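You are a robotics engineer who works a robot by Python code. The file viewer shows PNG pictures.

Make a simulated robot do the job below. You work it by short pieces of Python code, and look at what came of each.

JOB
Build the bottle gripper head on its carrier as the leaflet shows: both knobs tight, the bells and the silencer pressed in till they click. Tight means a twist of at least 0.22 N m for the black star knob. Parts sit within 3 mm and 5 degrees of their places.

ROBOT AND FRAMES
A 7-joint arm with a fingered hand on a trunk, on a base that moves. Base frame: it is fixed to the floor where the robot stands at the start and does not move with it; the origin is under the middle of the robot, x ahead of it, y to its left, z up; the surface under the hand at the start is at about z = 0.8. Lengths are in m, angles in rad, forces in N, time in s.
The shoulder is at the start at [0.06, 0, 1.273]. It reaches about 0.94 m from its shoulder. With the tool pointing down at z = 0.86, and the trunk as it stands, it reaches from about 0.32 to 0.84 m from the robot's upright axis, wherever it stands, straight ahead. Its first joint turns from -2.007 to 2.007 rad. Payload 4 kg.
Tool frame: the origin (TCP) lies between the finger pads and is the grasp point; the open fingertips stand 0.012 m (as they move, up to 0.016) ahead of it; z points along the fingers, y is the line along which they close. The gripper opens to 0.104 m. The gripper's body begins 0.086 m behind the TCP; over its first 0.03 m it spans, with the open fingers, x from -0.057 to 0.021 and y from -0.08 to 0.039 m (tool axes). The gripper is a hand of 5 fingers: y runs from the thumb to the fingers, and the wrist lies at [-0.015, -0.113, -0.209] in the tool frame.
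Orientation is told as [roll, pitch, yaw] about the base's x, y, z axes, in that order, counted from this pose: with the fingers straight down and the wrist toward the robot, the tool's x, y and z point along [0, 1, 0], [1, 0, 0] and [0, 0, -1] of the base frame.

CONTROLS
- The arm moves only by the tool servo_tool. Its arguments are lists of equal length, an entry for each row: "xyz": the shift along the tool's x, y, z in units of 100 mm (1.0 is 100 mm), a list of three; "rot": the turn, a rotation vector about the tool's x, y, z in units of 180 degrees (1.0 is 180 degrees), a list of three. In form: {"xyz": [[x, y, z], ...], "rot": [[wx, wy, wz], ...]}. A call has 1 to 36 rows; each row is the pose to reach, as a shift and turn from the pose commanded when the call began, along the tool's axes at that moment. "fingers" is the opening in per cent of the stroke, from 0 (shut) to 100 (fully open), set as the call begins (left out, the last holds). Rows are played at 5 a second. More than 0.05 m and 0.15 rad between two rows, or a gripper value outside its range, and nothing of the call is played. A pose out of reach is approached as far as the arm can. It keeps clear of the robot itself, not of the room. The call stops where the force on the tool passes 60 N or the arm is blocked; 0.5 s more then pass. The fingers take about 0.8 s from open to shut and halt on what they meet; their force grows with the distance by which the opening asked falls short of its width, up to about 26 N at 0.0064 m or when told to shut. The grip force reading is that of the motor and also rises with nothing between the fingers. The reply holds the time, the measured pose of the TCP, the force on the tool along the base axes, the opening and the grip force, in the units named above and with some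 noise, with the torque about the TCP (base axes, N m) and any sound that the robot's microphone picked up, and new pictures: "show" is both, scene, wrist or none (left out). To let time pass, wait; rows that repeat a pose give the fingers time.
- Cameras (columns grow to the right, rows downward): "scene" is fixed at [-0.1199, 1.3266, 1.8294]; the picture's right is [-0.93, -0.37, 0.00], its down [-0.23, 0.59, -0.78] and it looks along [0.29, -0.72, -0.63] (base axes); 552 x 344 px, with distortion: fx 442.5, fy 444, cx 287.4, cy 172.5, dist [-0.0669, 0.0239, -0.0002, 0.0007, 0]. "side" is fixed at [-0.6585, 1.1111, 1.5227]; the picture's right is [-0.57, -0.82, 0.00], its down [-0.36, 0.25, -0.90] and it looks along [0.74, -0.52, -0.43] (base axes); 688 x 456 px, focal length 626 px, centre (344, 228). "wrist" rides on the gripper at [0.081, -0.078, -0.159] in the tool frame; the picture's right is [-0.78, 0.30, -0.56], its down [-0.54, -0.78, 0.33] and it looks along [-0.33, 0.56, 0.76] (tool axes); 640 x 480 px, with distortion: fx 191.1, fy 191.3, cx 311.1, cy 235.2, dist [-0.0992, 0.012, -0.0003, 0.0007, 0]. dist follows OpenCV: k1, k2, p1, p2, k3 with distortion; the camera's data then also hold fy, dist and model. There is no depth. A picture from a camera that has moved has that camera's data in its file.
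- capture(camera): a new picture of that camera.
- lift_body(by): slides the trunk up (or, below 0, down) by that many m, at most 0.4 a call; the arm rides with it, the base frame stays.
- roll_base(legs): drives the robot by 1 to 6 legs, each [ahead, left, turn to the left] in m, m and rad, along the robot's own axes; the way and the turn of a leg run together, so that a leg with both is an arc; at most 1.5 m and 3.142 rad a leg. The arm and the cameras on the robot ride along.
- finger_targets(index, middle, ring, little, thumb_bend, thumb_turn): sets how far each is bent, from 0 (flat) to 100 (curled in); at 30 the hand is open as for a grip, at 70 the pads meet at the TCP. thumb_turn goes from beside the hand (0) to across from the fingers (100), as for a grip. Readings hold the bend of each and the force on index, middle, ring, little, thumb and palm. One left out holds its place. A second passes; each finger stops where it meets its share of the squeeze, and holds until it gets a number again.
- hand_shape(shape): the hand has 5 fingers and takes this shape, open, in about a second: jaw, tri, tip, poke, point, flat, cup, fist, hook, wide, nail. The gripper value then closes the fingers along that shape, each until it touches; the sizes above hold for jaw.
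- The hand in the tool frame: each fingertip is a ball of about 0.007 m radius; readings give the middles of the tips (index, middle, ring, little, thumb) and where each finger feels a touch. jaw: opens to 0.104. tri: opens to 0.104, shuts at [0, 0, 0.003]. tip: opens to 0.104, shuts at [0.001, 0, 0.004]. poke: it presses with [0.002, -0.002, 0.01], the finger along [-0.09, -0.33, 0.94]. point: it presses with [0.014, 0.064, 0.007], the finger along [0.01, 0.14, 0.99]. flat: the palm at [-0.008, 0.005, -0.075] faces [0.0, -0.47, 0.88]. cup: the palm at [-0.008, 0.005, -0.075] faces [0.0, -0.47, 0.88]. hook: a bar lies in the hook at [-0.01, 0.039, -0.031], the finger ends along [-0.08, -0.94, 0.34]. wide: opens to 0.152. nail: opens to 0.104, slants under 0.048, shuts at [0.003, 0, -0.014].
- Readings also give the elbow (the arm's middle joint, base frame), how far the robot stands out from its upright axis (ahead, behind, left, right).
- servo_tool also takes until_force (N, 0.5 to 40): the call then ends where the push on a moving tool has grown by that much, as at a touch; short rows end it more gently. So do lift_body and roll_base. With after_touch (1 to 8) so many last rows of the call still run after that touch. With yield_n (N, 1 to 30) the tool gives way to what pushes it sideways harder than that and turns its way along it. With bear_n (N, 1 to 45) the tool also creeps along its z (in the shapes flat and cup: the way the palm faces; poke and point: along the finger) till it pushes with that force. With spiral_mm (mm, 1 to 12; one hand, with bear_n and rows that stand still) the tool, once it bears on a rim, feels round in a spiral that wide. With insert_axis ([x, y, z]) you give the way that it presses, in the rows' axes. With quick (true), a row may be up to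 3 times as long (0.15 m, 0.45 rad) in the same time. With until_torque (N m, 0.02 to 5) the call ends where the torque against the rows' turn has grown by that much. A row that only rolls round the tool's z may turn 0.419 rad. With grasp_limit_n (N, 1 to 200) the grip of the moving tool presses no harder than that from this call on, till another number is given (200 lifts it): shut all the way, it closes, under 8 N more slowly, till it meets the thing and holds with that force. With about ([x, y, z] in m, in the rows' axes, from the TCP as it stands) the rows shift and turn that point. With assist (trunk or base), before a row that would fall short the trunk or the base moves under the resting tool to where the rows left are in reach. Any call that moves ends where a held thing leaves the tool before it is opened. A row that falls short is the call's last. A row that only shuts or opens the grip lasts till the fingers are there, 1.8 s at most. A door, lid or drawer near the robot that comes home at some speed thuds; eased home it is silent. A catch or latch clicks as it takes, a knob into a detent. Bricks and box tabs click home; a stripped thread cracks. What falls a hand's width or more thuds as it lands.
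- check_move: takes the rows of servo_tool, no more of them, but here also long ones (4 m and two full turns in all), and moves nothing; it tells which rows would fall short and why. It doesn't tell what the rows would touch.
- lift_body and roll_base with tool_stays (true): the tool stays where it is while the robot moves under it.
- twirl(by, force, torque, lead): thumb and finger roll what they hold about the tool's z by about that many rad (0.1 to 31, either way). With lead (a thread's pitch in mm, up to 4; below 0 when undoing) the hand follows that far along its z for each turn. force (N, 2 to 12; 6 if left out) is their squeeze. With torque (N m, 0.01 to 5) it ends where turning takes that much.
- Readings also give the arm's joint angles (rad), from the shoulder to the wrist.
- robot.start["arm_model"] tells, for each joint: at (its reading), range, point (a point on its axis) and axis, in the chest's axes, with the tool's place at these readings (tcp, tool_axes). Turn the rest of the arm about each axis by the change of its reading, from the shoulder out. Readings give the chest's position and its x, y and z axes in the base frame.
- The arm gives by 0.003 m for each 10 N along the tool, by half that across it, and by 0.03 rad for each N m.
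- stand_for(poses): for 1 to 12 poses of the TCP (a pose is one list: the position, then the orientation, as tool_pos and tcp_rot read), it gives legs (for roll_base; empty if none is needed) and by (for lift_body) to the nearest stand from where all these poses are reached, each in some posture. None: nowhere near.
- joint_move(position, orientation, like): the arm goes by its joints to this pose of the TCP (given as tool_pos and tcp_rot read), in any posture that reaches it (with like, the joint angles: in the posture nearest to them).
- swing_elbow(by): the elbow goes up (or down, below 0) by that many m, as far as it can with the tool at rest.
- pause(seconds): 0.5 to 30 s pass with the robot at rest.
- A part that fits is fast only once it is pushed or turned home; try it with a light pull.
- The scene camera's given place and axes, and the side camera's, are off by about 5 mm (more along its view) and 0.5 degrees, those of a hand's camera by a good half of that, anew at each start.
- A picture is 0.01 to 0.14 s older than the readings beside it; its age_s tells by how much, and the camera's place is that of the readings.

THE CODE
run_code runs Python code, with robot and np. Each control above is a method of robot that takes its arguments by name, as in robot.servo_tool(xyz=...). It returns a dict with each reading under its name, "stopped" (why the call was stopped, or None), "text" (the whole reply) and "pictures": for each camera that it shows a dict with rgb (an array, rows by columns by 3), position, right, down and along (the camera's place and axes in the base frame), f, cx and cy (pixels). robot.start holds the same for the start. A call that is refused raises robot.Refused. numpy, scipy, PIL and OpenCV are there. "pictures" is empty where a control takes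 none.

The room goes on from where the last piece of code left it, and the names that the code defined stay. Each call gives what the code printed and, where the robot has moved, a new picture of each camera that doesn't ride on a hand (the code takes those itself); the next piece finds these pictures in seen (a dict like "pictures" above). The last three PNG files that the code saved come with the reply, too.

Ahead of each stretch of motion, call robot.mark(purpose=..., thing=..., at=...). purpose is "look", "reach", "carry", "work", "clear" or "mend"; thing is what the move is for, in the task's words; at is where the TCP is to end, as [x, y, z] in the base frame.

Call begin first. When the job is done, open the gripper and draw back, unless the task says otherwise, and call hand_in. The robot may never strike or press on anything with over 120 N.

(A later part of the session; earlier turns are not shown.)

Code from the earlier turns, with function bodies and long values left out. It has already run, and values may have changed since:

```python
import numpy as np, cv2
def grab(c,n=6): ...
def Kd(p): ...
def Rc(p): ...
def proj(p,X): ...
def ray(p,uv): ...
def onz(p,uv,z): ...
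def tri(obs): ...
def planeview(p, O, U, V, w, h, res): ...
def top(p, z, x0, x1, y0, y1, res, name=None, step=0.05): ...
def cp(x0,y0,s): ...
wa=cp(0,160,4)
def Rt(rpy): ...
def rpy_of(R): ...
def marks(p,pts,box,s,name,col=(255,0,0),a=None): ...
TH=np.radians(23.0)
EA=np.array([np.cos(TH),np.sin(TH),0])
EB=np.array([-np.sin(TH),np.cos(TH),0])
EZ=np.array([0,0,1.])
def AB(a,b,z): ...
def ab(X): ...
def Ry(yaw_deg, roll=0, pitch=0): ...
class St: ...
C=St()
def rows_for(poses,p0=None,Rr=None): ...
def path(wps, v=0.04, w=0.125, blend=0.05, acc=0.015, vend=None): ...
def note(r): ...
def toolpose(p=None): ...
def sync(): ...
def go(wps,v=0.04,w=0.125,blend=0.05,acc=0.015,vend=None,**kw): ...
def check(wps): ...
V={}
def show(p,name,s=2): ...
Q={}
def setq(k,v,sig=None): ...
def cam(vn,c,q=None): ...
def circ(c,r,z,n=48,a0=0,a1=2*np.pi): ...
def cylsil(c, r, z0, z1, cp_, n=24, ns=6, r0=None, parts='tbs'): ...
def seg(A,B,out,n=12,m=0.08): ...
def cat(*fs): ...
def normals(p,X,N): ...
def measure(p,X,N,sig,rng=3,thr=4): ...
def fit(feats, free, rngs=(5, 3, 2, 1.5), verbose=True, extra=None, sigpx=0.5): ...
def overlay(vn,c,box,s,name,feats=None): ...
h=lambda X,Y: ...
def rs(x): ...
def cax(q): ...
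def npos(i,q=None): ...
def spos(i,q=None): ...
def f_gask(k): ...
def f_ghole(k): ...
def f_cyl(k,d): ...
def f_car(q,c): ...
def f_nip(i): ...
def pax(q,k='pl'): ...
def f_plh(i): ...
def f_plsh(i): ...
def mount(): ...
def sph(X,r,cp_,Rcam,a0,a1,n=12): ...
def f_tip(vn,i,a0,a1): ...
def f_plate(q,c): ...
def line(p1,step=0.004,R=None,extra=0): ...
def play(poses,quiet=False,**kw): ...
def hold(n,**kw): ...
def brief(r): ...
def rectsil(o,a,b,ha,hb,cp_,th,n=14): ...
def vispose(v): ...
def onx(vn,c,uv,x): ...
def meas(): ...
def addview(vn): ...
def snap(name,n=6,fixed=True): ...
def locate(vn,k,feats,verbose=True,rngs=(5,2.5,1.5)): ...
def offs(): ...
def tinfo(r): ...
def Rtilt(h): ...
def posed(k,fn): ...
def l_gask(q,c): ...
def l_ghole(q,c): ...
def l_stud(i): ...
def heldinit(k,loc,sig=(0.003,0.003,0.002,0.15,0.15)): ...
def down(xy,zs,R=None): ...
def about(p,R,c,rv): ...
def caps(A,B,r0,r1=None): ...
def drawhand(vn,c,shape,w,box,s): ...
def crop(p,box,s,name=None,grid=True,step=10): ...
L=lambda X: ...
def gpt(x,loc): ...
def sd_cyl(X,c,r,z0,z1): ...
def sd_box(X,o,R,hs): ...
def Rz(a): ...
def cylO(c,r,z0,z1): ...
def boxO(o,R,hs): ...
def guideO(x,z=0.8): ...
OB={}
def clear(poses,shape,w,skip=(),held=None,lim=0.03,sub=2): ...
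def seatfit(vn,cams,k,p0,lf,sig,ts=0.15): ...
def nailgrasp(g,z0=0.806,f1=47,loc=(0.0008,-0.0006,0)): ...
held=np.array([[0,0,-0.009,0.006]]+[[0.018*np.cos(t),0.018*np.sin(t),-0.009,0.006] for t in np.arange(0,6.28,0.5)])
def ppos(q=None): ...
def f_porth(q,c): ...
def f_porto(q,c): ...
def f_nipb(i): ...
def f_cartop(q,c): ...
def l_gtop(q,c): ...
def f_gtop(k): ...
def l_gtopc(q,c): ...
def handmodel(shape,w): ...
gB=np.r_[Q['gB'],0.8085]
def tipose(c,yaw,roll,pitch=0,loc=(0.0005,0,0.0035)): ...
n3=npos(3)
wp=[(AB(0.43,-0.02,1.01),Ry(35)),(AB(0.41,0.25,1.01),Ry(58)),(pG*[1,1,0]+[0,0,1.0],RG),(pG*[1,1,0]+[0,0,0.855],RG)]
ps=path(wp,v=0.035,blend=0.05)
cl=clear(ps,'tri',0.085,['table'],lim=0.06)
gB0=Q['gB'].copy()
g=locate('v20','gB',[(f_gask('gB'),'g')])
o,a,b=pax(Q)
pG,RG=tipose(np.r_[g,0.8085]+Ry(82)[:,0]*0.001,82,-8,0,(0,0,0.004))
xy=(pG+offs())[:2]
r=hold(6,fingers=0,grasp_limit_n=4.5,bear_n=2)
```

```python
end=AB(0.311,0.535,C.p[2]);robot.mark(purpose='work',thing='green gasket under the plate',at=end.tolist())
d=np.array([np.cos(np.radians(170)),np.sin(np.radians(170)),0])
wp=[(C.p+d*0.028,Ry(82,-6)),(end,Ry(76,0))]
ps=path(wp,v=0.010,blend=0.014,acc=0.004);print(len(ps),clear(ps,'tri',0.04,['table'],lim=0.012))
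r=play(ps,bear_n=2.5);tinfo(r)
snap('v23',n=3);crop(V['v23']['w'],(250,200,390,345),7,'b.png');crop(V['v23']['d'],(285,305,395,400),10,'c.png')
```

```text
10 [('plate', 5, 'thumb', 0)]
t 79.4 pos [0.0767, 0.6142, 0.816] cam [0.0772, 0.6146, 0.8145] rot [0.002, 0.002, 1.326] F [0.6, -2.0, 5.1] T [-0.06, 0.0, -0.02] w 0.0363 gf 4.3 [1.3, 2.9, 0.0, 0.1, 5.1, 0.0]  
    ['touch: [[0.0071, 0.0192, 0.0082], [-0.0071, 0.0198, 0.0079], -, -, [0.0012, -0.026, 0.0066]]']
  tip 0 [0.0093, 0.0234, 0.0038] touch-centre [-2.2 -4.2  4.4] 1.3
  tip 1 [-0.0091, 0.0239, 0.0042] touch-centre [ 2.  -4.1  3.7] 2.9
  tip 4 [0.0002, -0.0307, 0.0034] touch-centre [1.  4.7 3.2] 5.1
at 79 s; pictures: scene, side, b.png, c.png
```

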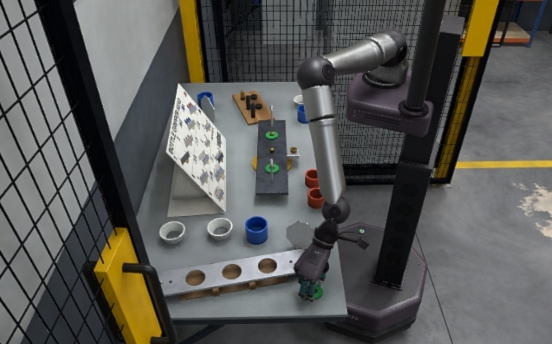

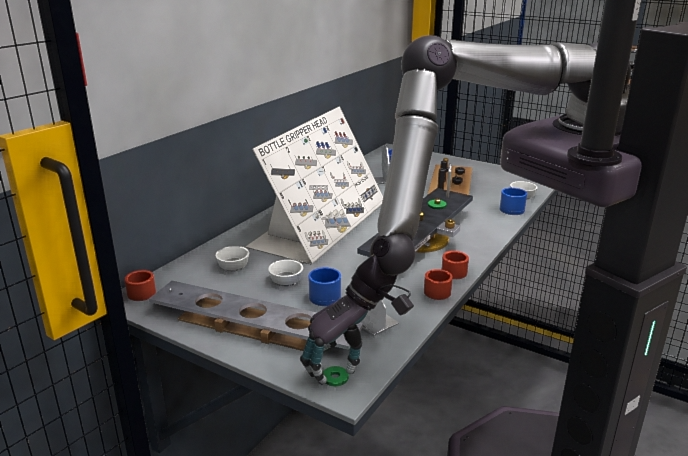

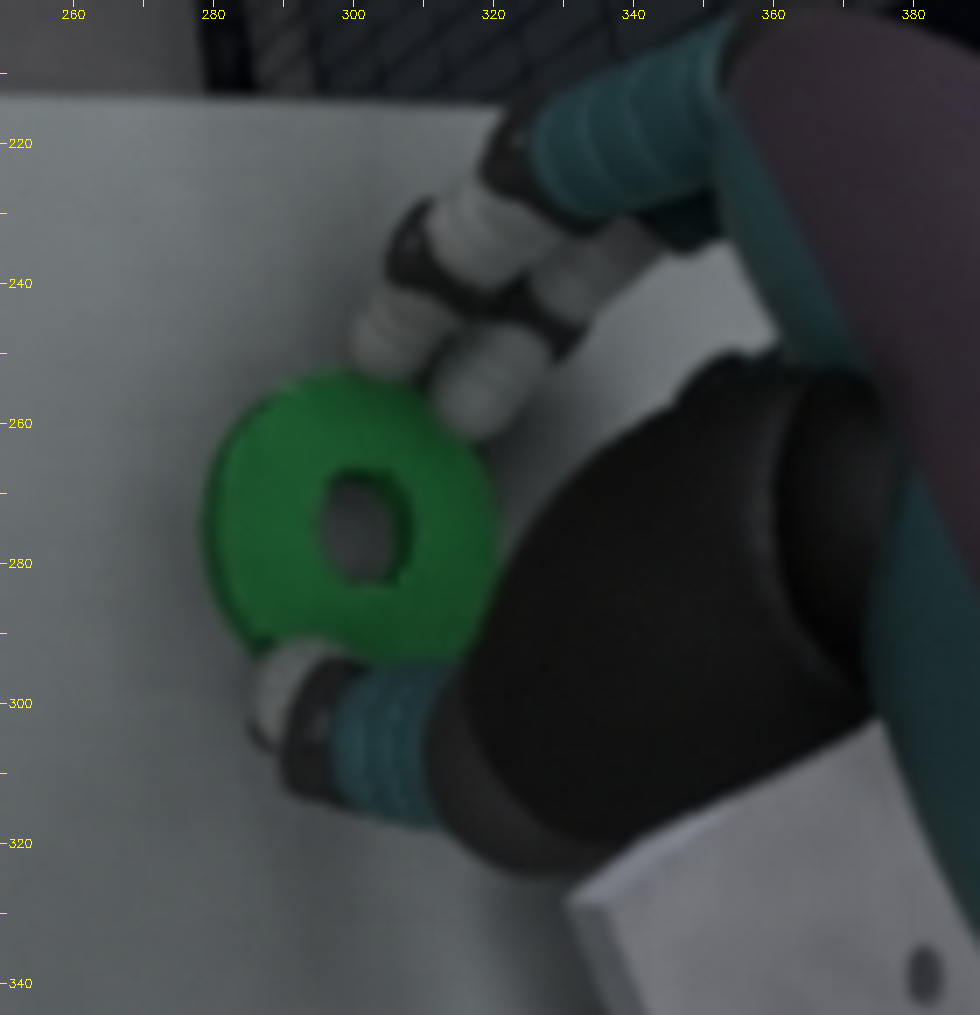

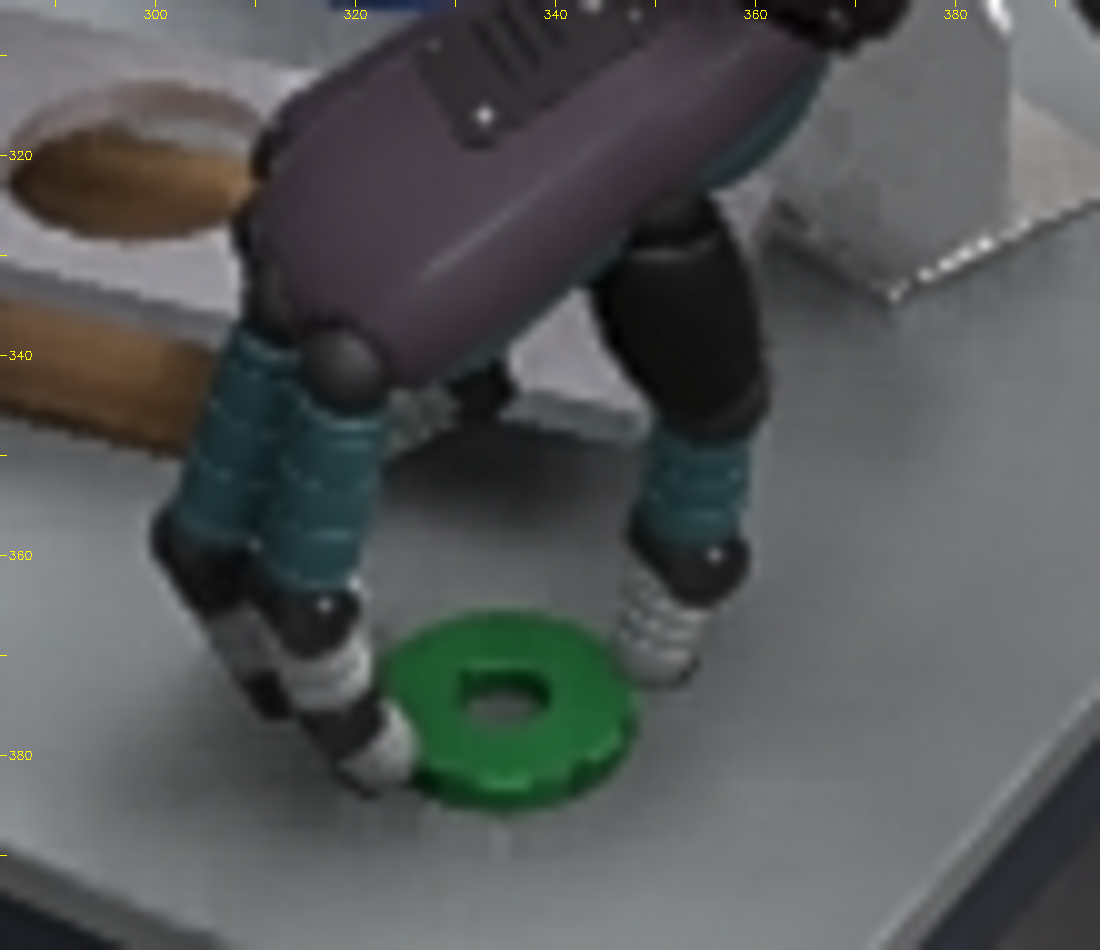

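```python
robot.mark(purpose='reach',thing='green gasket',at=[C.p[0],C.p[1],0.794])
r=play([(np.r_[C.p[:2],z],C.R) for z in(0.816,0.821)],fingers=55)
r=robot.hand_shape(shape='nail');note(r)
r=play([(np.r_[C.p[:2],z],C.R) for z in(0.821,0.819,0.816,0.813)],fingers=51);print(r['fingertips'][0],r['fingertips'][4])
snap('v24',n=3);setq('gB2',meas()[0][:2],0.02)
g=locate('v24','gB2',[(f_gask('gB2'),'g'),(f_ghole('gB2'),'g')])
pm,Rm=meas();loc=Rm.T@(np.r_[g,0.805]-pm);print('in tool',loc.round(4))
overlay('v24','w',(250,200,390,345),6,'a.png')
if np.hypot(*loc[:2])<0.006 and r['gripper_width']<0.056:
    r=nailgrasp(g,z0=0.804)
    n2=npos(2);robot.mark(purpose='carry',thing='green gasket',at=[n2[0],n2[1],0.848])
    r=go([(C.p+[0,0,0.022],C.R)],v=0.008,acc=0.004,vend=0.008);tinfo(r)
    snap('v25',n=3);crop(V['v25']['w'],(240,190,390,345),6,'b.png')
```

```text
t 80.4 pos [0.0777, 0.6129, 0.8195] cam [0.078, 0.6132, 0.8189] rot [0.002, 0.001, 1.326] F [0.0, 0.4, -0.3] T [0.04, 0.0, 0.05] w 0.0574 gf 0.1 [0.0, 0.0, 0.0, 0.1, 0.0, 0.0]  
t 83.6 pos [0.0765, 0.6141, 0.8135] cam [0.0754, 0.6142, 0.8116] rot [0.002, 0.001, 1.328] F [1.2, -0.5, 0.6] T [0.03, 0.01, -0.01] w 0.0533 gf 0.0 [0.0, 0.0, 0.0, 0.0, 0.2, 0.0]  
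[-0.0006, 0.034, -0.01] [0.0002, -0.0349, -0.0107]
n 45 med|e| 0.386
  gB2 [0.079  0.6124] +- [0.2 0.2]
in tool [-0.0032 -0.001   0.0079]
t 85.4 pos [0.0809, 0.6111, 0.7984] cam [0.0793, 0.6121, 0.7979] rot [0.002, 0.001, 1.326] F [-0.1, 0.8, -0.5] T [0.03, -0.03, 0.01] w 0.0534 gf 0.0 [0.0, 0.0, 0.0, 0.1, 0.1, 0.1] STOP: stopped in row 6: the force on the tool changed by as much as was asked; the commanded pose now lies on the row's line, as far along as the tool got
t 87.2 pos [0.0794, 0.6116, 0.7961] cam [0.0791, 0.6107, 0.7965] rot [0.002, 0.002, 1.326] F [-0.1, 0.3, 2.5] T [-0.02, -0.01, 0.0] w 0.0515 gf 5.2 [1.1, 0.0, 0.0, 0.0, 3.5, 0.1]  
    ['mean force: [-0.39, -0.67, 1.92]', 'touch: [[0.0005, 0.0238, -0.0107], -, -, -, [-0.0021, -0.0255, -0.0064]]']
  tip 0 [0.0017, 0.0292, -0.0124] touch-centre [-1.2 -5.4  1.7] 1.1
  tip 4 [0.0005, -0.0299, -0.0123] touch-centre [-2.6  4.4  5.9] 3.5
t 88.4 pos [0.0794, 0.6115, 0.7958] cam [0.0791, 0.6107, 0.7962] rot [0.002, 0.002, 1.326] F [0.1, -1.2, 3.5] T [-0.09, 0.01, -0.02] w 0.0505 gf 4.8 [1.3, 0.0, 0.0, 0.1, 4.2, 0.0]  
    ['mean force: [-0.66, -0.53, 2.54]', 'touch: [[-0.0001, 0.0226, -0.0115], -, -, -, [-0.002, -0.0249, -0.0059]]']
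  tip 0 [0.0017, 0.0292, -0.0124] touch-centre [-1.8 -6.6  0.9] 1.3
  tip 4 [0.0005, -0.0299, -0.0123] touch-centre [-2.5  5.   6.4] 4.2
t 89.7 pos [0.0782, 0.6135, 0.818] cam [0.0796, 0.6123, 0.8179] rot [0.002, 0.001, 1.328] F [0.8, 0.1, -1.0] T [0.01, -0.01, -0.02] w 0.0415 gf 5.2 [3.6, 0.0, 0.1, 0.0, 4.3, 0.0]  
    ['touch: [[0.0005, 0.0226, -0.0105], -, -, -, [0.0019, -0.0238, -0.014]]']
  tip 0 [0.0013, 0.0287, -0.0146] touch-centre [-0.8 -6.1  4.1] 3.6
  tip 4 [0.0014, -0.0294, -0.0142] touch-centre [0.5 5.6 0.2] 4.3
at 90 s; pictures: scene, side, a.png, b.png
```

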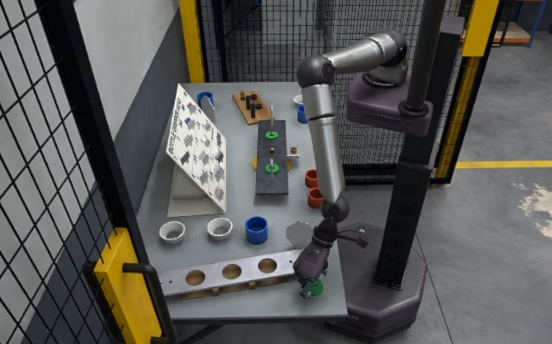

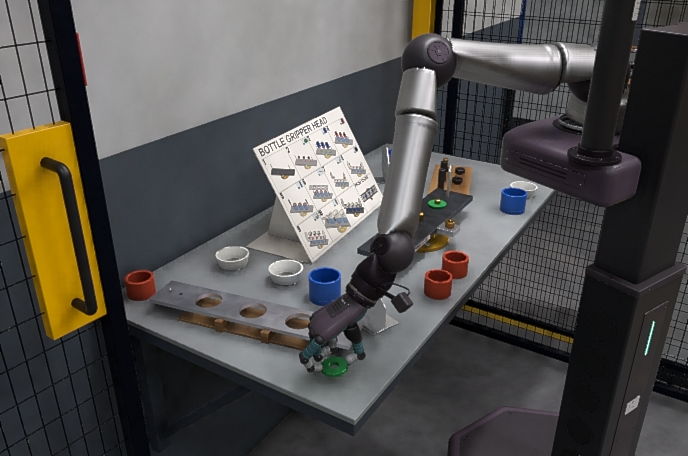

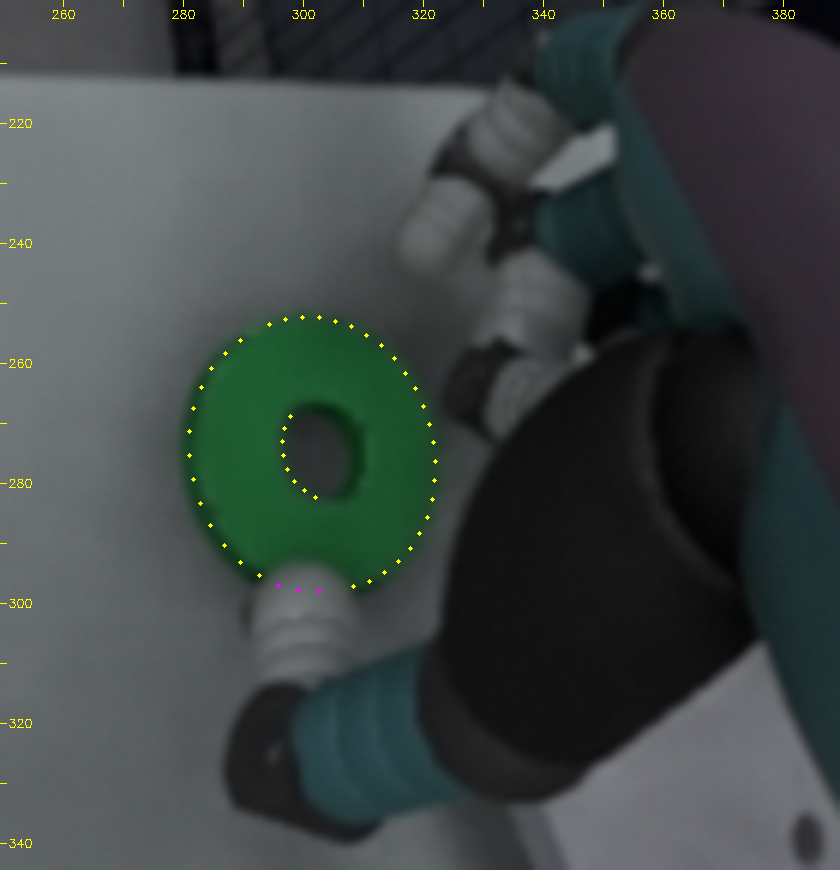

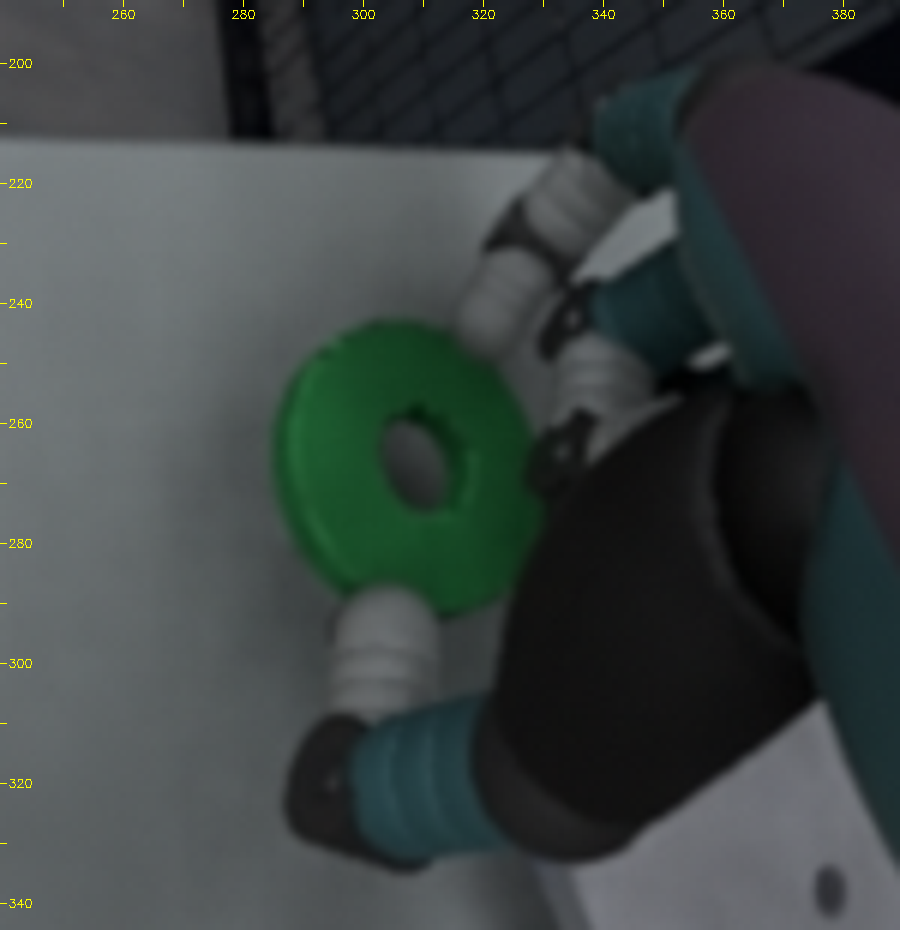

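```python
heldinit('H',[0.002,0,-0.007],(0.003,0.003,0.003,0.15,0.15))
fit([('v25',c,posed('H',l_gask),'g') for c in 'wds']+[('v25','w',posed('H',l_ghole),'g')],['H'],rngs=(4,2.5,1.5))
tv,Rv=vispose('v25');print('in tool',Rv.T@(Q['H'][:3]-tv),Rv.T@Rtilt(Q['H'])[:,2])
setq('H15',np.r_[vispose('v15')[0]+[0,0,.007],0,0],np.array((0.003,0.003,0.003,0.15,0.15)))
fit([('v15',c,posed('H15',l_gask),'g') for c in 'wds']+[('v15','w',posed('H15',l_ghole),'g')],['H15'],rngs=(4,2.5,1.5))
tv,Rv=vispose('v15');print('earlier in tool',Rv.T@(Q['H15'][:3]-tv),Rv.T@Rtilt(Q['H15'])[:,2])
crop(V['v25']['d'],(300,340,375,390),14,'a.png');print(C.last['t'])
```

```text
n 104 med|e| 0.236
  H [ 0.0767  0.6144  0.8232 -0.0461 -0.0477] +- [ 0.2  0.1  0.2 13.7 12.5]
in tool [ 0.00216866  0.00075277 -0.00521389] [ 0.059509    0.03290658 -0.99768524]
n 120 med|e| 0.296
  H15 [ 0.3422  0.3909  0.8202  0.0198 -0.0063] +- [ 0.3  0.2  0.4 15.4 13.9]
earlier in tool [ 0.001215    0.00071122 -0.00608943] [-0.00966909 -0.02333121 -0.99968103]
89.7
at 90 s; pictures: a.png
```

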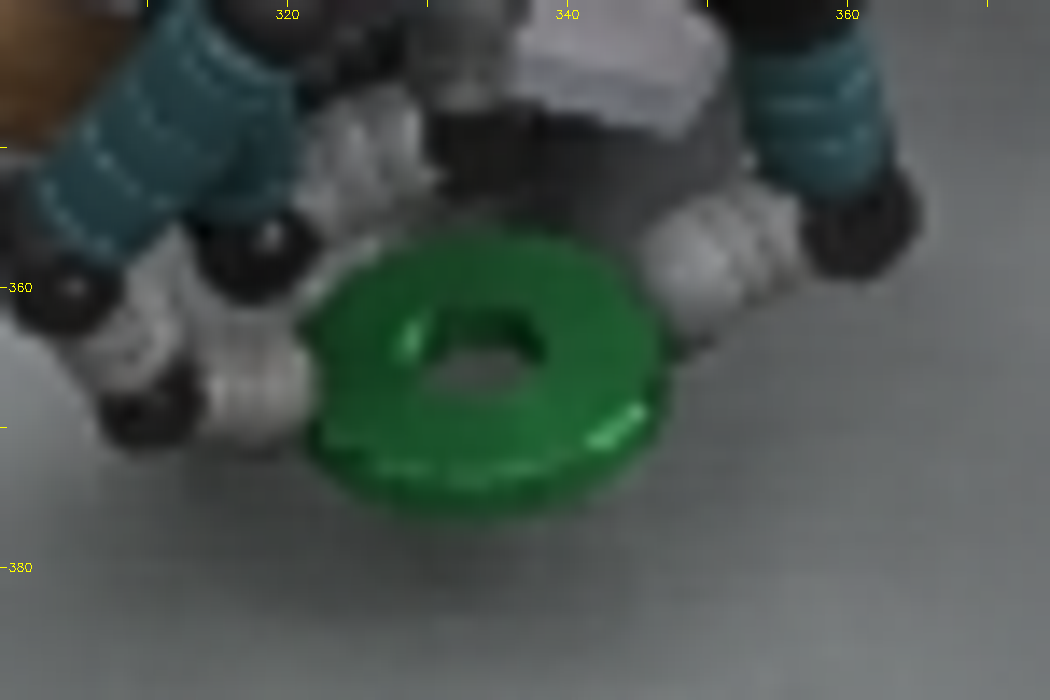

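```python
n2=npos(2);R3=Ry(32);xy=(n2-R3@[0.002,0.0004,0])[:2]
wp=[(np.r_[C.p[:2],0.99],Ry(72)),(AB(0.40,0.28,1.0),Ry(52)),(AB(0.424,0.05,0.995),Ry(36)),(np.r_[xy,0.92],R3),(np.r_[xy,0.876],R3)]
ps=path(wp,v=0.035,blend=0.05)
cl=clear(ps,'nail',0.044,['table'],held,lim=0.05);print(len(ps),cl)
if min(x[1] for x in cl if x[0] not in('nip2',))>9:
    r=play(ps);tinfo(r)
snap('v26',n=4)
fit([('v26','w',f_car,'k'),('v26','w',f_porth,'l'),('v26','w',f_nip(1),'y'),('v26','w',f_nip(3),'y')],['v_v26'],rngs=(3,1.5))
heldinit('H',[0.002,0,-0.006],(0.003,0.003,0.001,0.1,0.1))
fit([('v26',c,posed('H',l_gask),'g') for c in 'wd']+[('v26','w',posed('H',l_ghole),'g')],['H'],rngs=(4,2.5,1.5))
print('hole-nipple',((Q['H'][:3]+Rtilt(Q['H'])@[0,0,0.003]-npos(2))*1000).round(1),'tilt',np.degrees(Q['H'][3:]).round(1))
tv,Rv=vispose('v26');print('vis',tv,'meas',meas()[0],'cmd',C.p,'in tool',Rv.T@(Q['H'][:3]-tv),Rv.T@Rtilt(Q['H'])[:,2])
overlay('v26','w',(275,230,345,305),10,'a.png',fit.feats+[('v26','w',posed('H',lambda q,c:circ([0,0],q['gd'][2],q['gd'][1],20)),'g')]);crop(V['v26']['d'],(385,170,475,245),11,'b.png')
```

```text
26 [('nip2', 8, 'held', 25), ('port', 12, 'thumb', 25), ('carrier', 25, 'held', 25), ('plate', 29, 'thumb', 0), ('stud1', 46, 'held', 18), ('rest', 49, 'little', 0)]
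t 95.5 pos [0.409, 0.1198, 0.8732] cam [0.4086, 0.1197, 0.8724] rot [0.004, 0.006, 0.563] F [-0.4, 0.3, -0.2] T [-0.01, -0.02, 0.01] w 0.0412 gf 5.1 [4.8, 0.0, 0.0, 0.0, 4.5, 0.1]  
    ['touch: [[-0.0008, 0.0225, -0.0084], -, -, -, [0.003, -0.0229, -0.0118]]']
  tip 0 [0.0026, 0.0261, -0.0144] touch-centre [-3.4 -3.6  6. ] 4.8
  tip 4 [0.0014, -0.0294, -0.0142] touch-centre [1.6 6.5 2.4] 4.5
n 76 med|e| 0.148
  v_v26 [ 0.0006 -0.0004 -0.0008  0.0007 -0.0022 -0.0009] +- [0.2 0.3 0.2 1.1 1.1 0.8]
n 78 med|e| 0.29
  H [ 0.4073  0.1222  0.8779 -0.0906  0.0169] +- [ 0.3  0.2  0.4 18.7 12.4]
hole-nipple [-1.5 -0.7 27.4] tilt [-5.2  1. ]
vis [0.40839241 0.11999087 0.87338674] meas [0.40886935 0.11975625 0.8729691 ] cmd [0.40961173 0.12121675 0.876     ] in tool [ 0.0024545   0.00022276 -0.0045481 ] [ 0.07322222  0.05716626 -0.99567591]
at 95 s; pictures: scene, side, a.png, b.png
```

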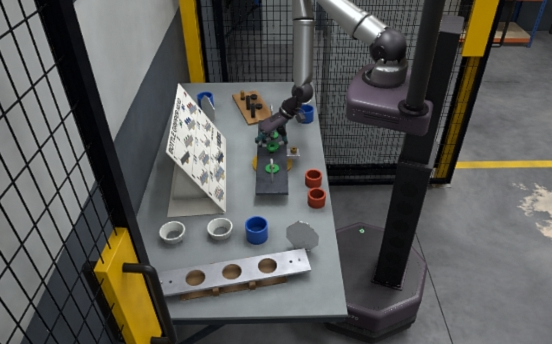

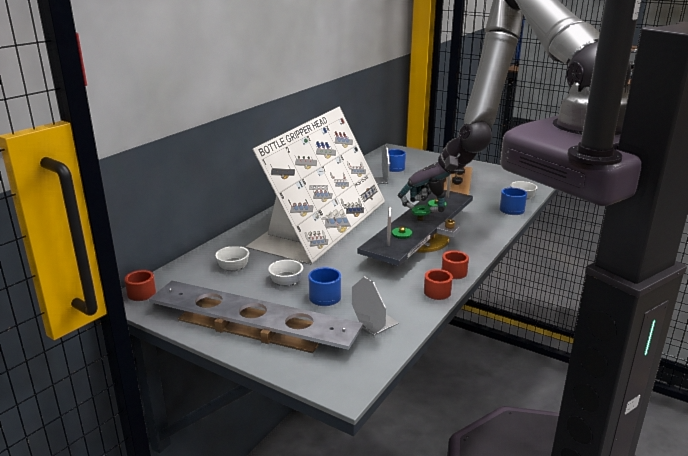

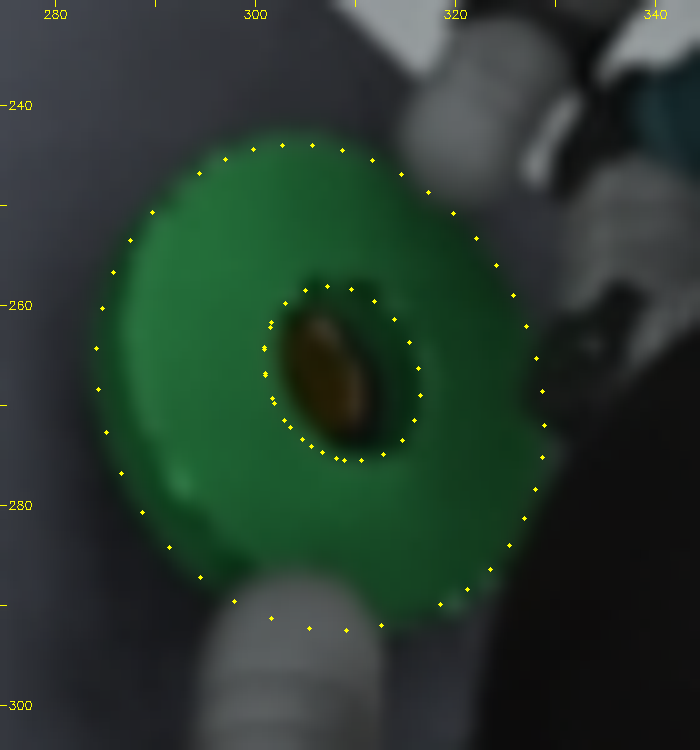

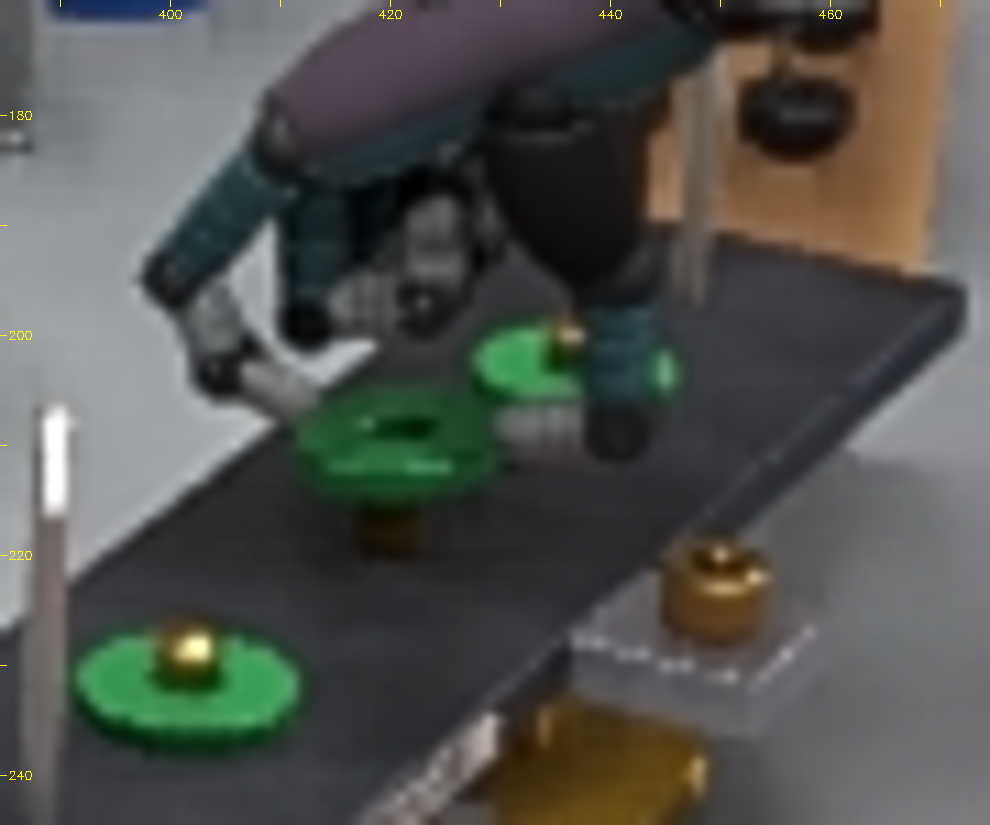

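```python
c0=Q['H'][:3]+[0,0,0.003]
p1,R1=about(C.p,C.R,c0,-0.6*np.r_[Q['H'][3:5],0]);p1=p1+[0.0012,0.001,0]
r=play(down(p1[:2],[0.875,0.873]+list(np.arange(0.870,0.843,-0.0025)),R1),until_force=6.5);tinfo(r)
snap('v27',n=4);crop(V['v27']['w'],(250,210,370,335),8,'a.png');crop(V['v27']['d'],(385,170,475,245),11,'b.png')
seatfit('v27','d','G2',npos(2),l_gtopc,'g',0.05);seatfit('v27','d','G1',npos(1),l_gtopc,'g',0.05)
```

```text
t 98.7 pos [0.4108, 0.1216, 0.8495] cam [0.4115, 0.1199, 0.85] rot [0.043, -0.04, 0.562] F [-1.0, -0.4, 0.9] T [0.03, -0.02, 0.02] w 0.0411 gf 5.4 [5.9, 0.1, 0.1, 0.1, 5.8, 0.1] STOP: stopped in row 13: the force on the tool changed by as much as was asked; the commanded pose now lies on the row's line, as far along as the tool got
    ['touch: [[0.0003, 0.0227, -0.0103], -, -, -, [0.0017, -0.024, -0.0128]]']
  tip 0 [0.001, 0.0266, -0.0151] touch-centre [-0.7 -3.9  4.8] 5.9
  tip 4 [0.0013, -0.029, -0.0141] touch-centre [0.4 5.  1.3] 5.8
G2 off [0.1 0.1 1.8] tilt [-3.9 -3.6] n 36
G1 off [0.  0.  2.1] tilt [-2.  -2.4] n 35
at 99 s; pictures: scene, side, a.png, b.png
```

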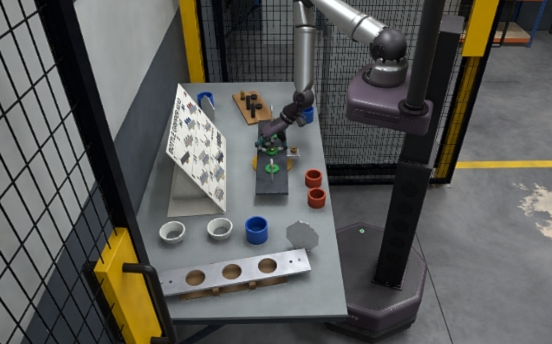

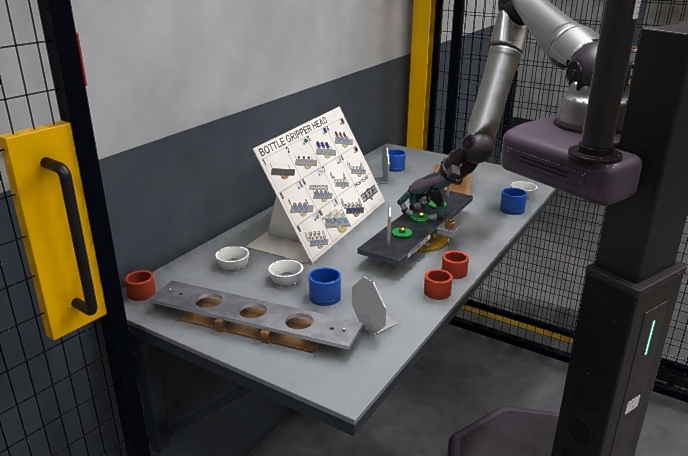

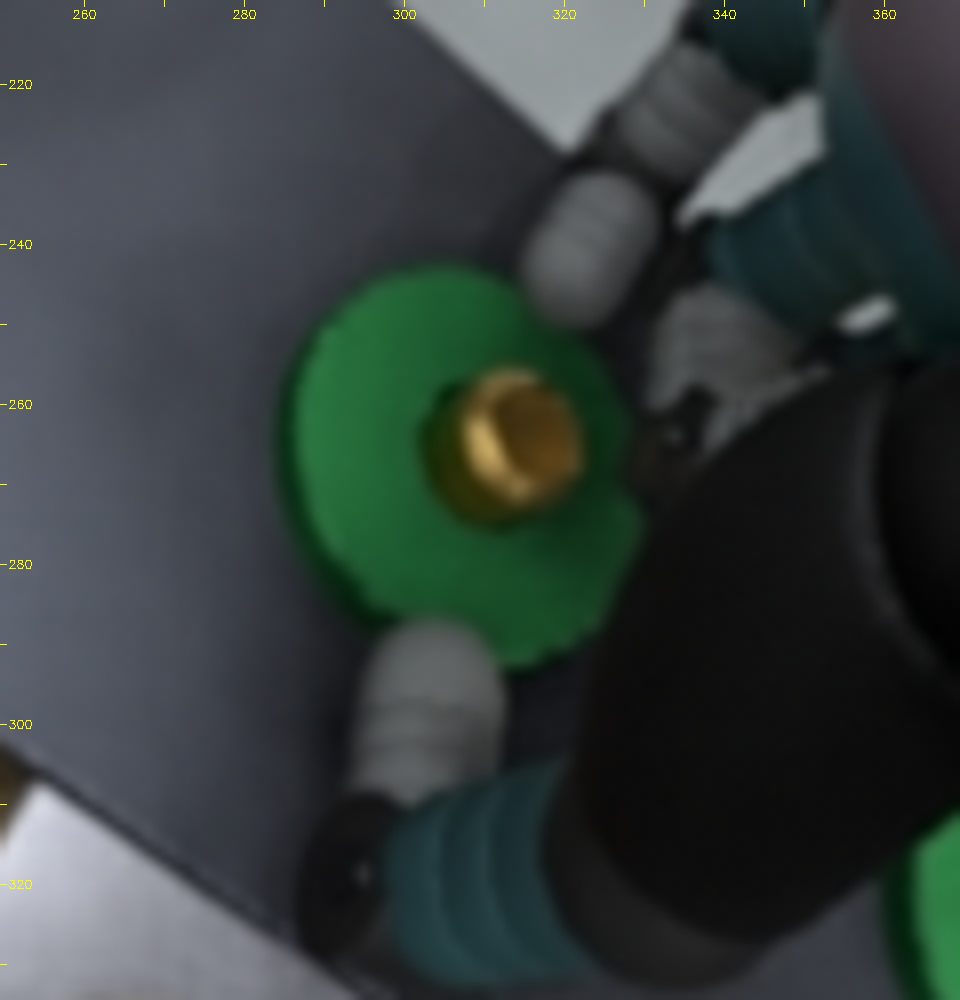

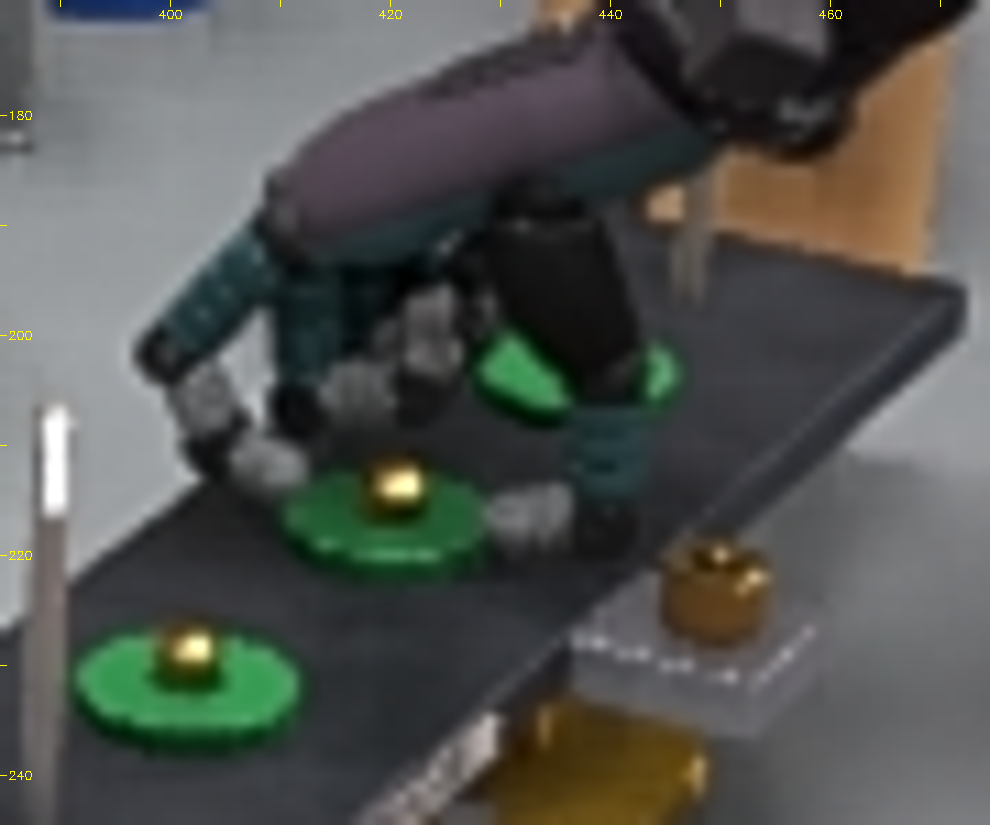

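```python
for nm,vn,uv in [('far left corner','v2',h(566,188)),('far left corner','v3',h(820,370)),('near left corner','v3',h(346,524)),('far right','v0',wa(1368,125)),('near right','v0',wa(1430,767))]:
    print(nm,ab(onz(cam(vn,'w'),uv,0.8)))
print('fence foot',ab(onz(cam('v3','w'),h(445,230),0.0)),'lock corner',[ (ab(tri(o)[0]),tri(o)[1]) for o in ([(cam('v0','d'),(211/2,631/2)),(cam('v3','w'),h(797,260))],[(cam('v0','d'),(105/2,677/2)),(cam('v3','w'),h(757,192))])])
crop(V['v0']['d'],(430,90,688,456),3,'a.png');crop(V['v0']['s'],(310,0,480,344),3,'b.png')
print(C.last['text'])
```

```text
far left corner [0.8732 0.6017 0.8   ]
far left corner [0.8673 0.5998 0.8   ]
near left corner [0.2275 0.6019 0.8   ]
far right [ 0.871  -0.6919  0.8   ]
near right [ 0.2241 -0.6898  0.8   ]
fence foot [0.8297 1.6673 0.    ] lock corner [(array([0.6842, 0.7069, 0.8979]), [array([-0.1, -1.1]), array([-0.9,  0.2])]), (array([0.6954, 0.8052, 0.8998]), [array([0.1, 0.8]), array([ 0.5, -0.2])])]
t: 98.7
tool_pos: [0.4108, 0.1216, 0.8495]
tcp_rot: [0.043, -0.04, 0.562]
force: [-1.0, -0.4, 0.9]
wrist_torque: [0.03, -0.02, 0.02]
gripper_width: 0.0411
finger_force: 5.4
shape: nail
bend: [66.0, 99.0, 100.0, 100.0, 42.0, 100.0]
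finger forces: [5.9, 0.1, 0.1, 0.1, 5.8, 0.1]
fingertips: [[0.001, 0.0266, -0.0151], [-0.0083, -0.0033, -0.0573], [-0.025, -0.0049, -0.0642], [-0.037, -0.0058, -0.0695], [0.0013, -0.029, -0.0141]]
touch: [[0.0003, 0.0227, -0.0103], -, -, -, [0.0017, -0.024, -0.0128]]
joint angles: [0.367, 1.302, 0.44, 2.131, -0.188, -0.705, -0.717]
elbow: [0.3774, -0.1208, 1.3661]
joints allow a turn about the tool's z of: [5.411, -3.84]
trunk travel left (down, up): [-0.85, 0.14]
robot x, y, heading: [-0.0051, -0.0008, 0.003]
stands out: [0.47, 0.276, 0.276, 0.276]
chest position: [0.0011, 0.0008, 1.27]
chest axes: [[1.0, 0.0, -0.0013], [0.0, 1.0, -0.0003], [0.0013, 0.0003, 1.0]]
stopped in row 13: the force on the tool changed by as much as was asked; the commanded pose now lies on the row's line, as far along as the tool got
at 99 s; pictures: a.png, b.png
```

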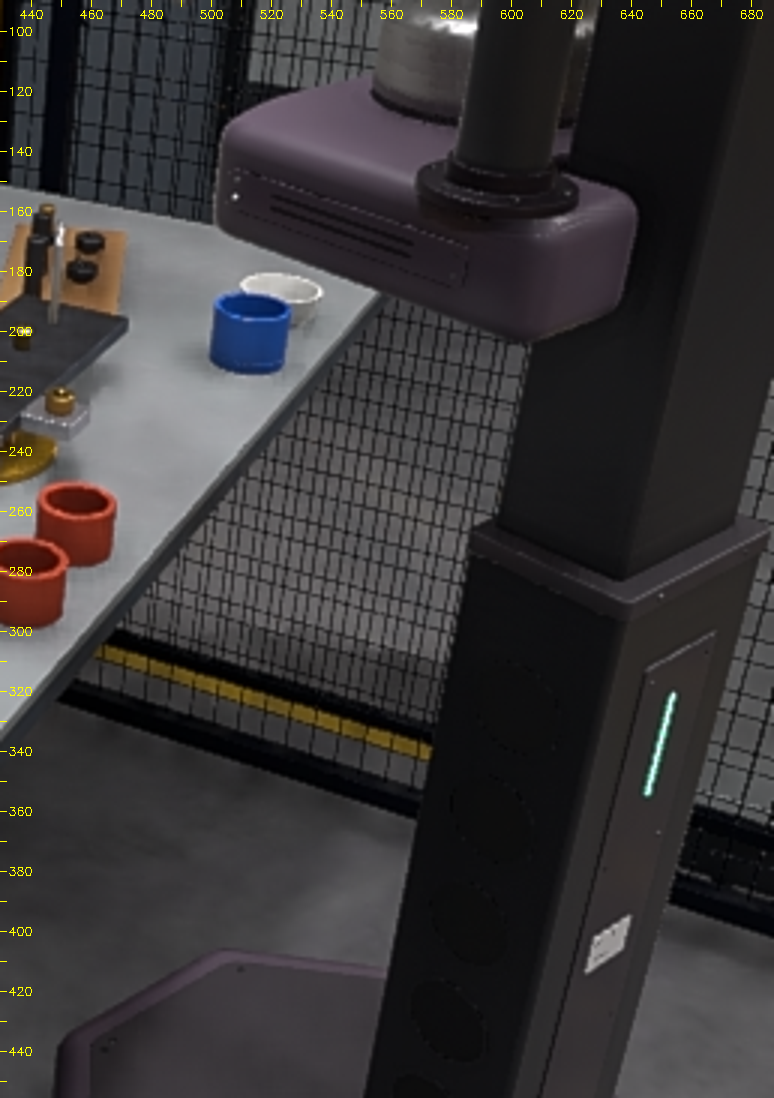

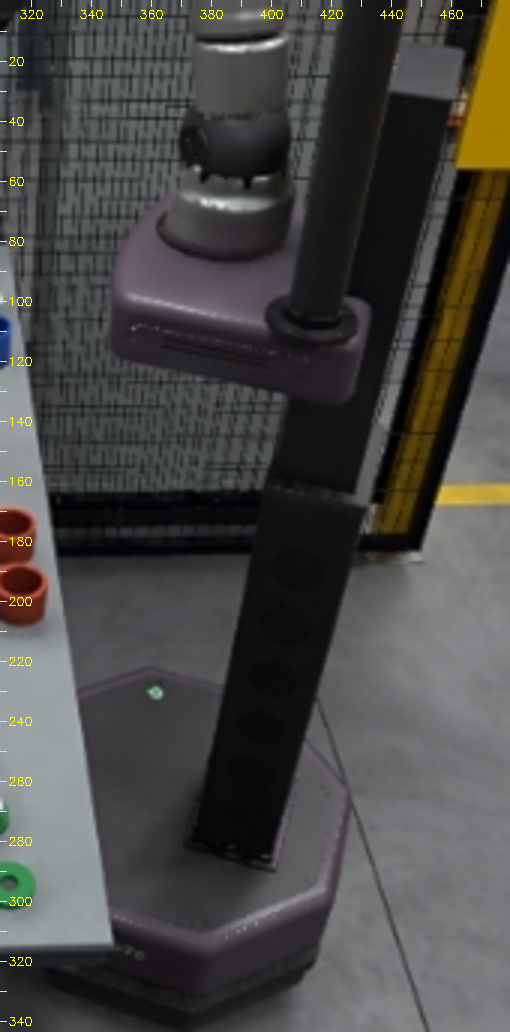

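```python
fd=cp(430,90,3);fs=cp(310,0,3);Dd,Ss=cam('v0','d'),cam('v0','s')
for k,a,b in[('chest FL bottom',(220,238),(115,355)),('chest FL top',(222,150),(113,292)),('collar FL',(470,532),(268,487)),('collar BL',(630,602),(364,507)),('mast base',(497,185),(311,320))]:
    X,e=tri([(Dd,fd(*a)),(Ss,fs(*b))]);print(k,X.round(3),np.abs(e).max())
OB['wall']=lambda X:0.868-X@EA
OB['fence']=boxO(AB(0.70,1.2,1.0),Rz(TH),[0.04,0.53,1.0])
def P6(p,R): return list(map(float,p))+list(map(float,rpy_of(R)))
def stand(poses):
    r=robot.stand_for(poses=[P6(*x) for x in poses]);return r['text']
for y in(-30,-10,5): print('blueF',y,clear([(np.r_[Q['blueF'],0.843],Ry(y))],'tri',0.09,['blueF','table']),stand([(np.r_[Q['blueF'],0.843],Ry(y)),(np.r_[Q['blueF'],0.90],Ry(y))]))
for y in(30,55,70,85,100,113): print('redC',y,clear([(np.r_[Q['redC'],0.838],Ry(y))],'tri',0.075,['redC','table']),stand([(np.r_[Q['redC'],0.838],Ry(y)),(np.r_[Q['redC'],0.90],Ry(y))]))
for k in('redA','redB'):
  for y in(0,35,60,90): print(k,y,clear([(np.r_[Q[k],0.838],Ry(y))],'tri',0.075,[k,'table']),stand([(np.r_[Q[k],0.838],Ry(y)),(np.r_[Q[k],0.96],Ry(y))]))
```

```text
chest FL bottom [0.131 0.161 1.084] 1.1
chest FL top [0.143 0.15  1.145] 3.2
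collar FL [-0.046  0.09   0.913] 0.3
collar BL [-0.153  0.077  0.907] 0.8
mast base [-0.059  0.154  1.17 ] 0.8
blueF -30 [] legs: [[0.15, 0.0, 0.0]]
by: -0.1
blueF -10 [] legs: [[0.15, 0.0, 0.0]]
by: -0.1
blueF 5 [] legs: [[0.15, -0.075, 0.0]]
by: -0.1
redC 30 [('wall', -23, 'middle', 0), ('plate', 10, 'thumb', 0)] legs: [[0.075, 0.3, 0.0]]
by: -0.1
redC 55 [('wall', -18, 'middle', 0), ('plate', 13, 'thumb', 0)] legs: [[0.075, 0.3, 0.0]]
by: -0.1
redC 70 [('wall', -16, 'palm', 0), ('plate', 18, 'thumb', 0)] legs: [[0.075, 0.3, 0.0]]
by: -0.1
redC 85 [('wall', -17, 'palm', 0), ('plate', 28, 'thumb', 0)] legs: [[0.075, 0.375, 0.0], [0.0, 0.0, 0.262]]
by: 0.0
redC 100 [('wall', -15, 'palm', 0)] legs: [[0.075, 0.375, 0.0], [0.0, 0.0, 0.262]]
by: -0.1
redC 113 [('wall', -11, 'palm', 0)] legs: [[0.075, 0.375, 0.0], [0.0, 0.0, 0.262]]
by: -0.1
redA 0 [] legs: [[0.0, -0.075, 0.0]]
by: 0.0
redA 35 [('carrier', 25, 'middle', 0)] legs: [[-0.075, 0.0, 0.0]]
by: 0.0
redA 60 [] legs: [[-0.075, 0.0, 0.0]]
by: 0.0
redA 90 [('redB', 17, 'index', 0)] legs: []
by: 0.0
redB 0 [] legs: []
by: 0.0
redB 35 [('carrier', 28, 'middle', 0)] legs: [[0.0, -0.075, 0.0]]
by: 0.0
redB 60 [] legs: [[0.0, -0.075, 0.0]]
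by: 0.0
redB 90 [('redA', 21, 'thumb', 0)] legs: [[-0.075, 0.0, 0.0]]
by: 0.0
at 99 s; pictures: scene, side
```

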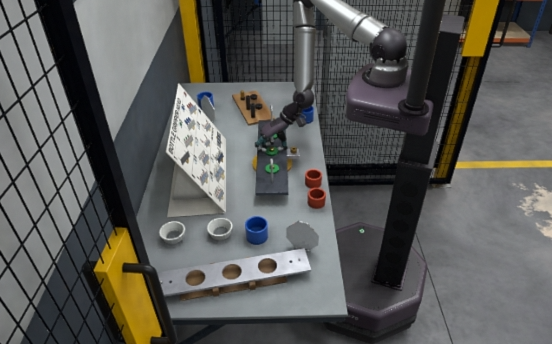

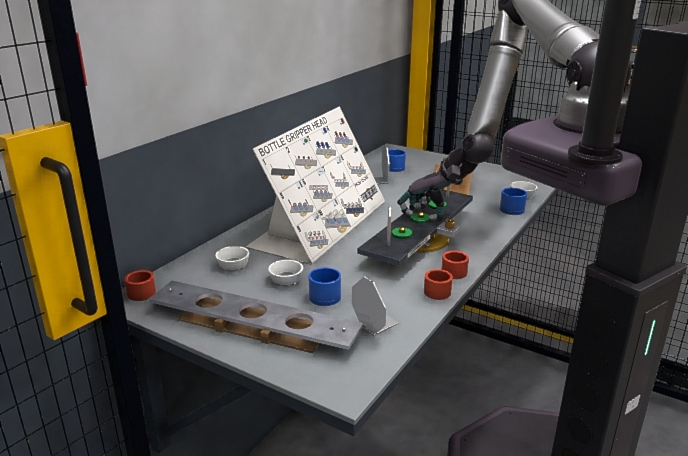

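```python
print('wall',ab(onz(cam('v3','w'),h(400,115),0.0)),ab(onz(cam('v3','w'),h(352,3),0.0)))
for y in(20,35,50,65,80): print('blueL',y,clear([(np.r_[Q['blueL'],z],Ry(y)) for z in(0.843,0.86,0.88,0.9)],'tri',0.088,['blueL','table']))
for y in(-40,-25,-10,5): print('blueR',y,clear([(np.r_[Q['blueR'],z],Ry(y)) for z in(0.843,0.86,0.88,0.9)],'tri',0.088,['blueR','table']))
for y in(-30,-10,5): print('blueF',y,clear([(np.r_[Q['blueF'],z],Ry(y)) for z in(0.843,0.86,0.88,0.9)],'tri',0.088,['blueF','table']))
for i in(1,2,3):
  for y in(10,23,35): print('N',i,y,clear([(np.r_[npos(i)[:2],z],Ry(y)) for z in(0.903,0.92,0.94)],'tri',0.085,['table']))
for w in (0.064,0.07,0.088):
    S=np.vstack(list(handmodel('tri',w).values()));print(w,[(k,round(float((sd_cyl(v[:,:3],[0,0],0.0345,-0.011,0.043)-v[:,3]).min()*1000),1)) for k,v in handmodel('tri',w).items()])
```

```text
wall [0.8504 2.2753 0.    ] [0.8549 3.0149 0.    ]
blueL 20 [('whiteB', 17, 'middle', 0)]
blueL 35 [('whiteB', 18, 'middle', 0)]
blueL 50 [('whiteB', 26, 'middle', 0)]
blueL 65 []
blueL 80 []
blueR -40 [('whiteR', 20, 'middle', 0)]
blueR -25 [('whiteR', 30, 'middle', 0)]
blueR -10 []
blueR 5 []
blueF -30 []
blueF -10 []
blueF 5 []
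N 1 10 []
N 1 23 []
N 1 35 []
N 2 10 [('port', 23, 'thumb', 0)]
N 2 23 [('port', 23, 'thumb', 0)]
N 2 35 [('port', 23, 'thumb', 0)]
N 3 10 [('stud2', 11, 'little', 0)]
N 3 23 [('stud2', 17, 'little', 0)]
N 3 35 [('stud2', 19, 'little', 0)]
0.064 [('palm', 55.0), ('wrist', 96.5), ('cam', 156.9), ('index', -2.2), ('thumb', -3.5), ('middle', -2.0), ('ring', 12.5), ('little', 24.2)]
0.07 [('palm', 55.0), ('wrist', 96.5), ('cam', 156.9), ('index', 0.8), ('thumb', -0.5), ('middle', 1.0), ('ring', 12.5), ('little', 24.2)]
0.088 [('palm', 55.0), ('wrist', 96.5), ('cam', 156.9), ('index', 9.6), ('thumb', 8.5), ('middle', 9.8), ('ring', 12.5), ('little', 24.2)]
at 99 s; pictures: none, as the robot has not moved
```

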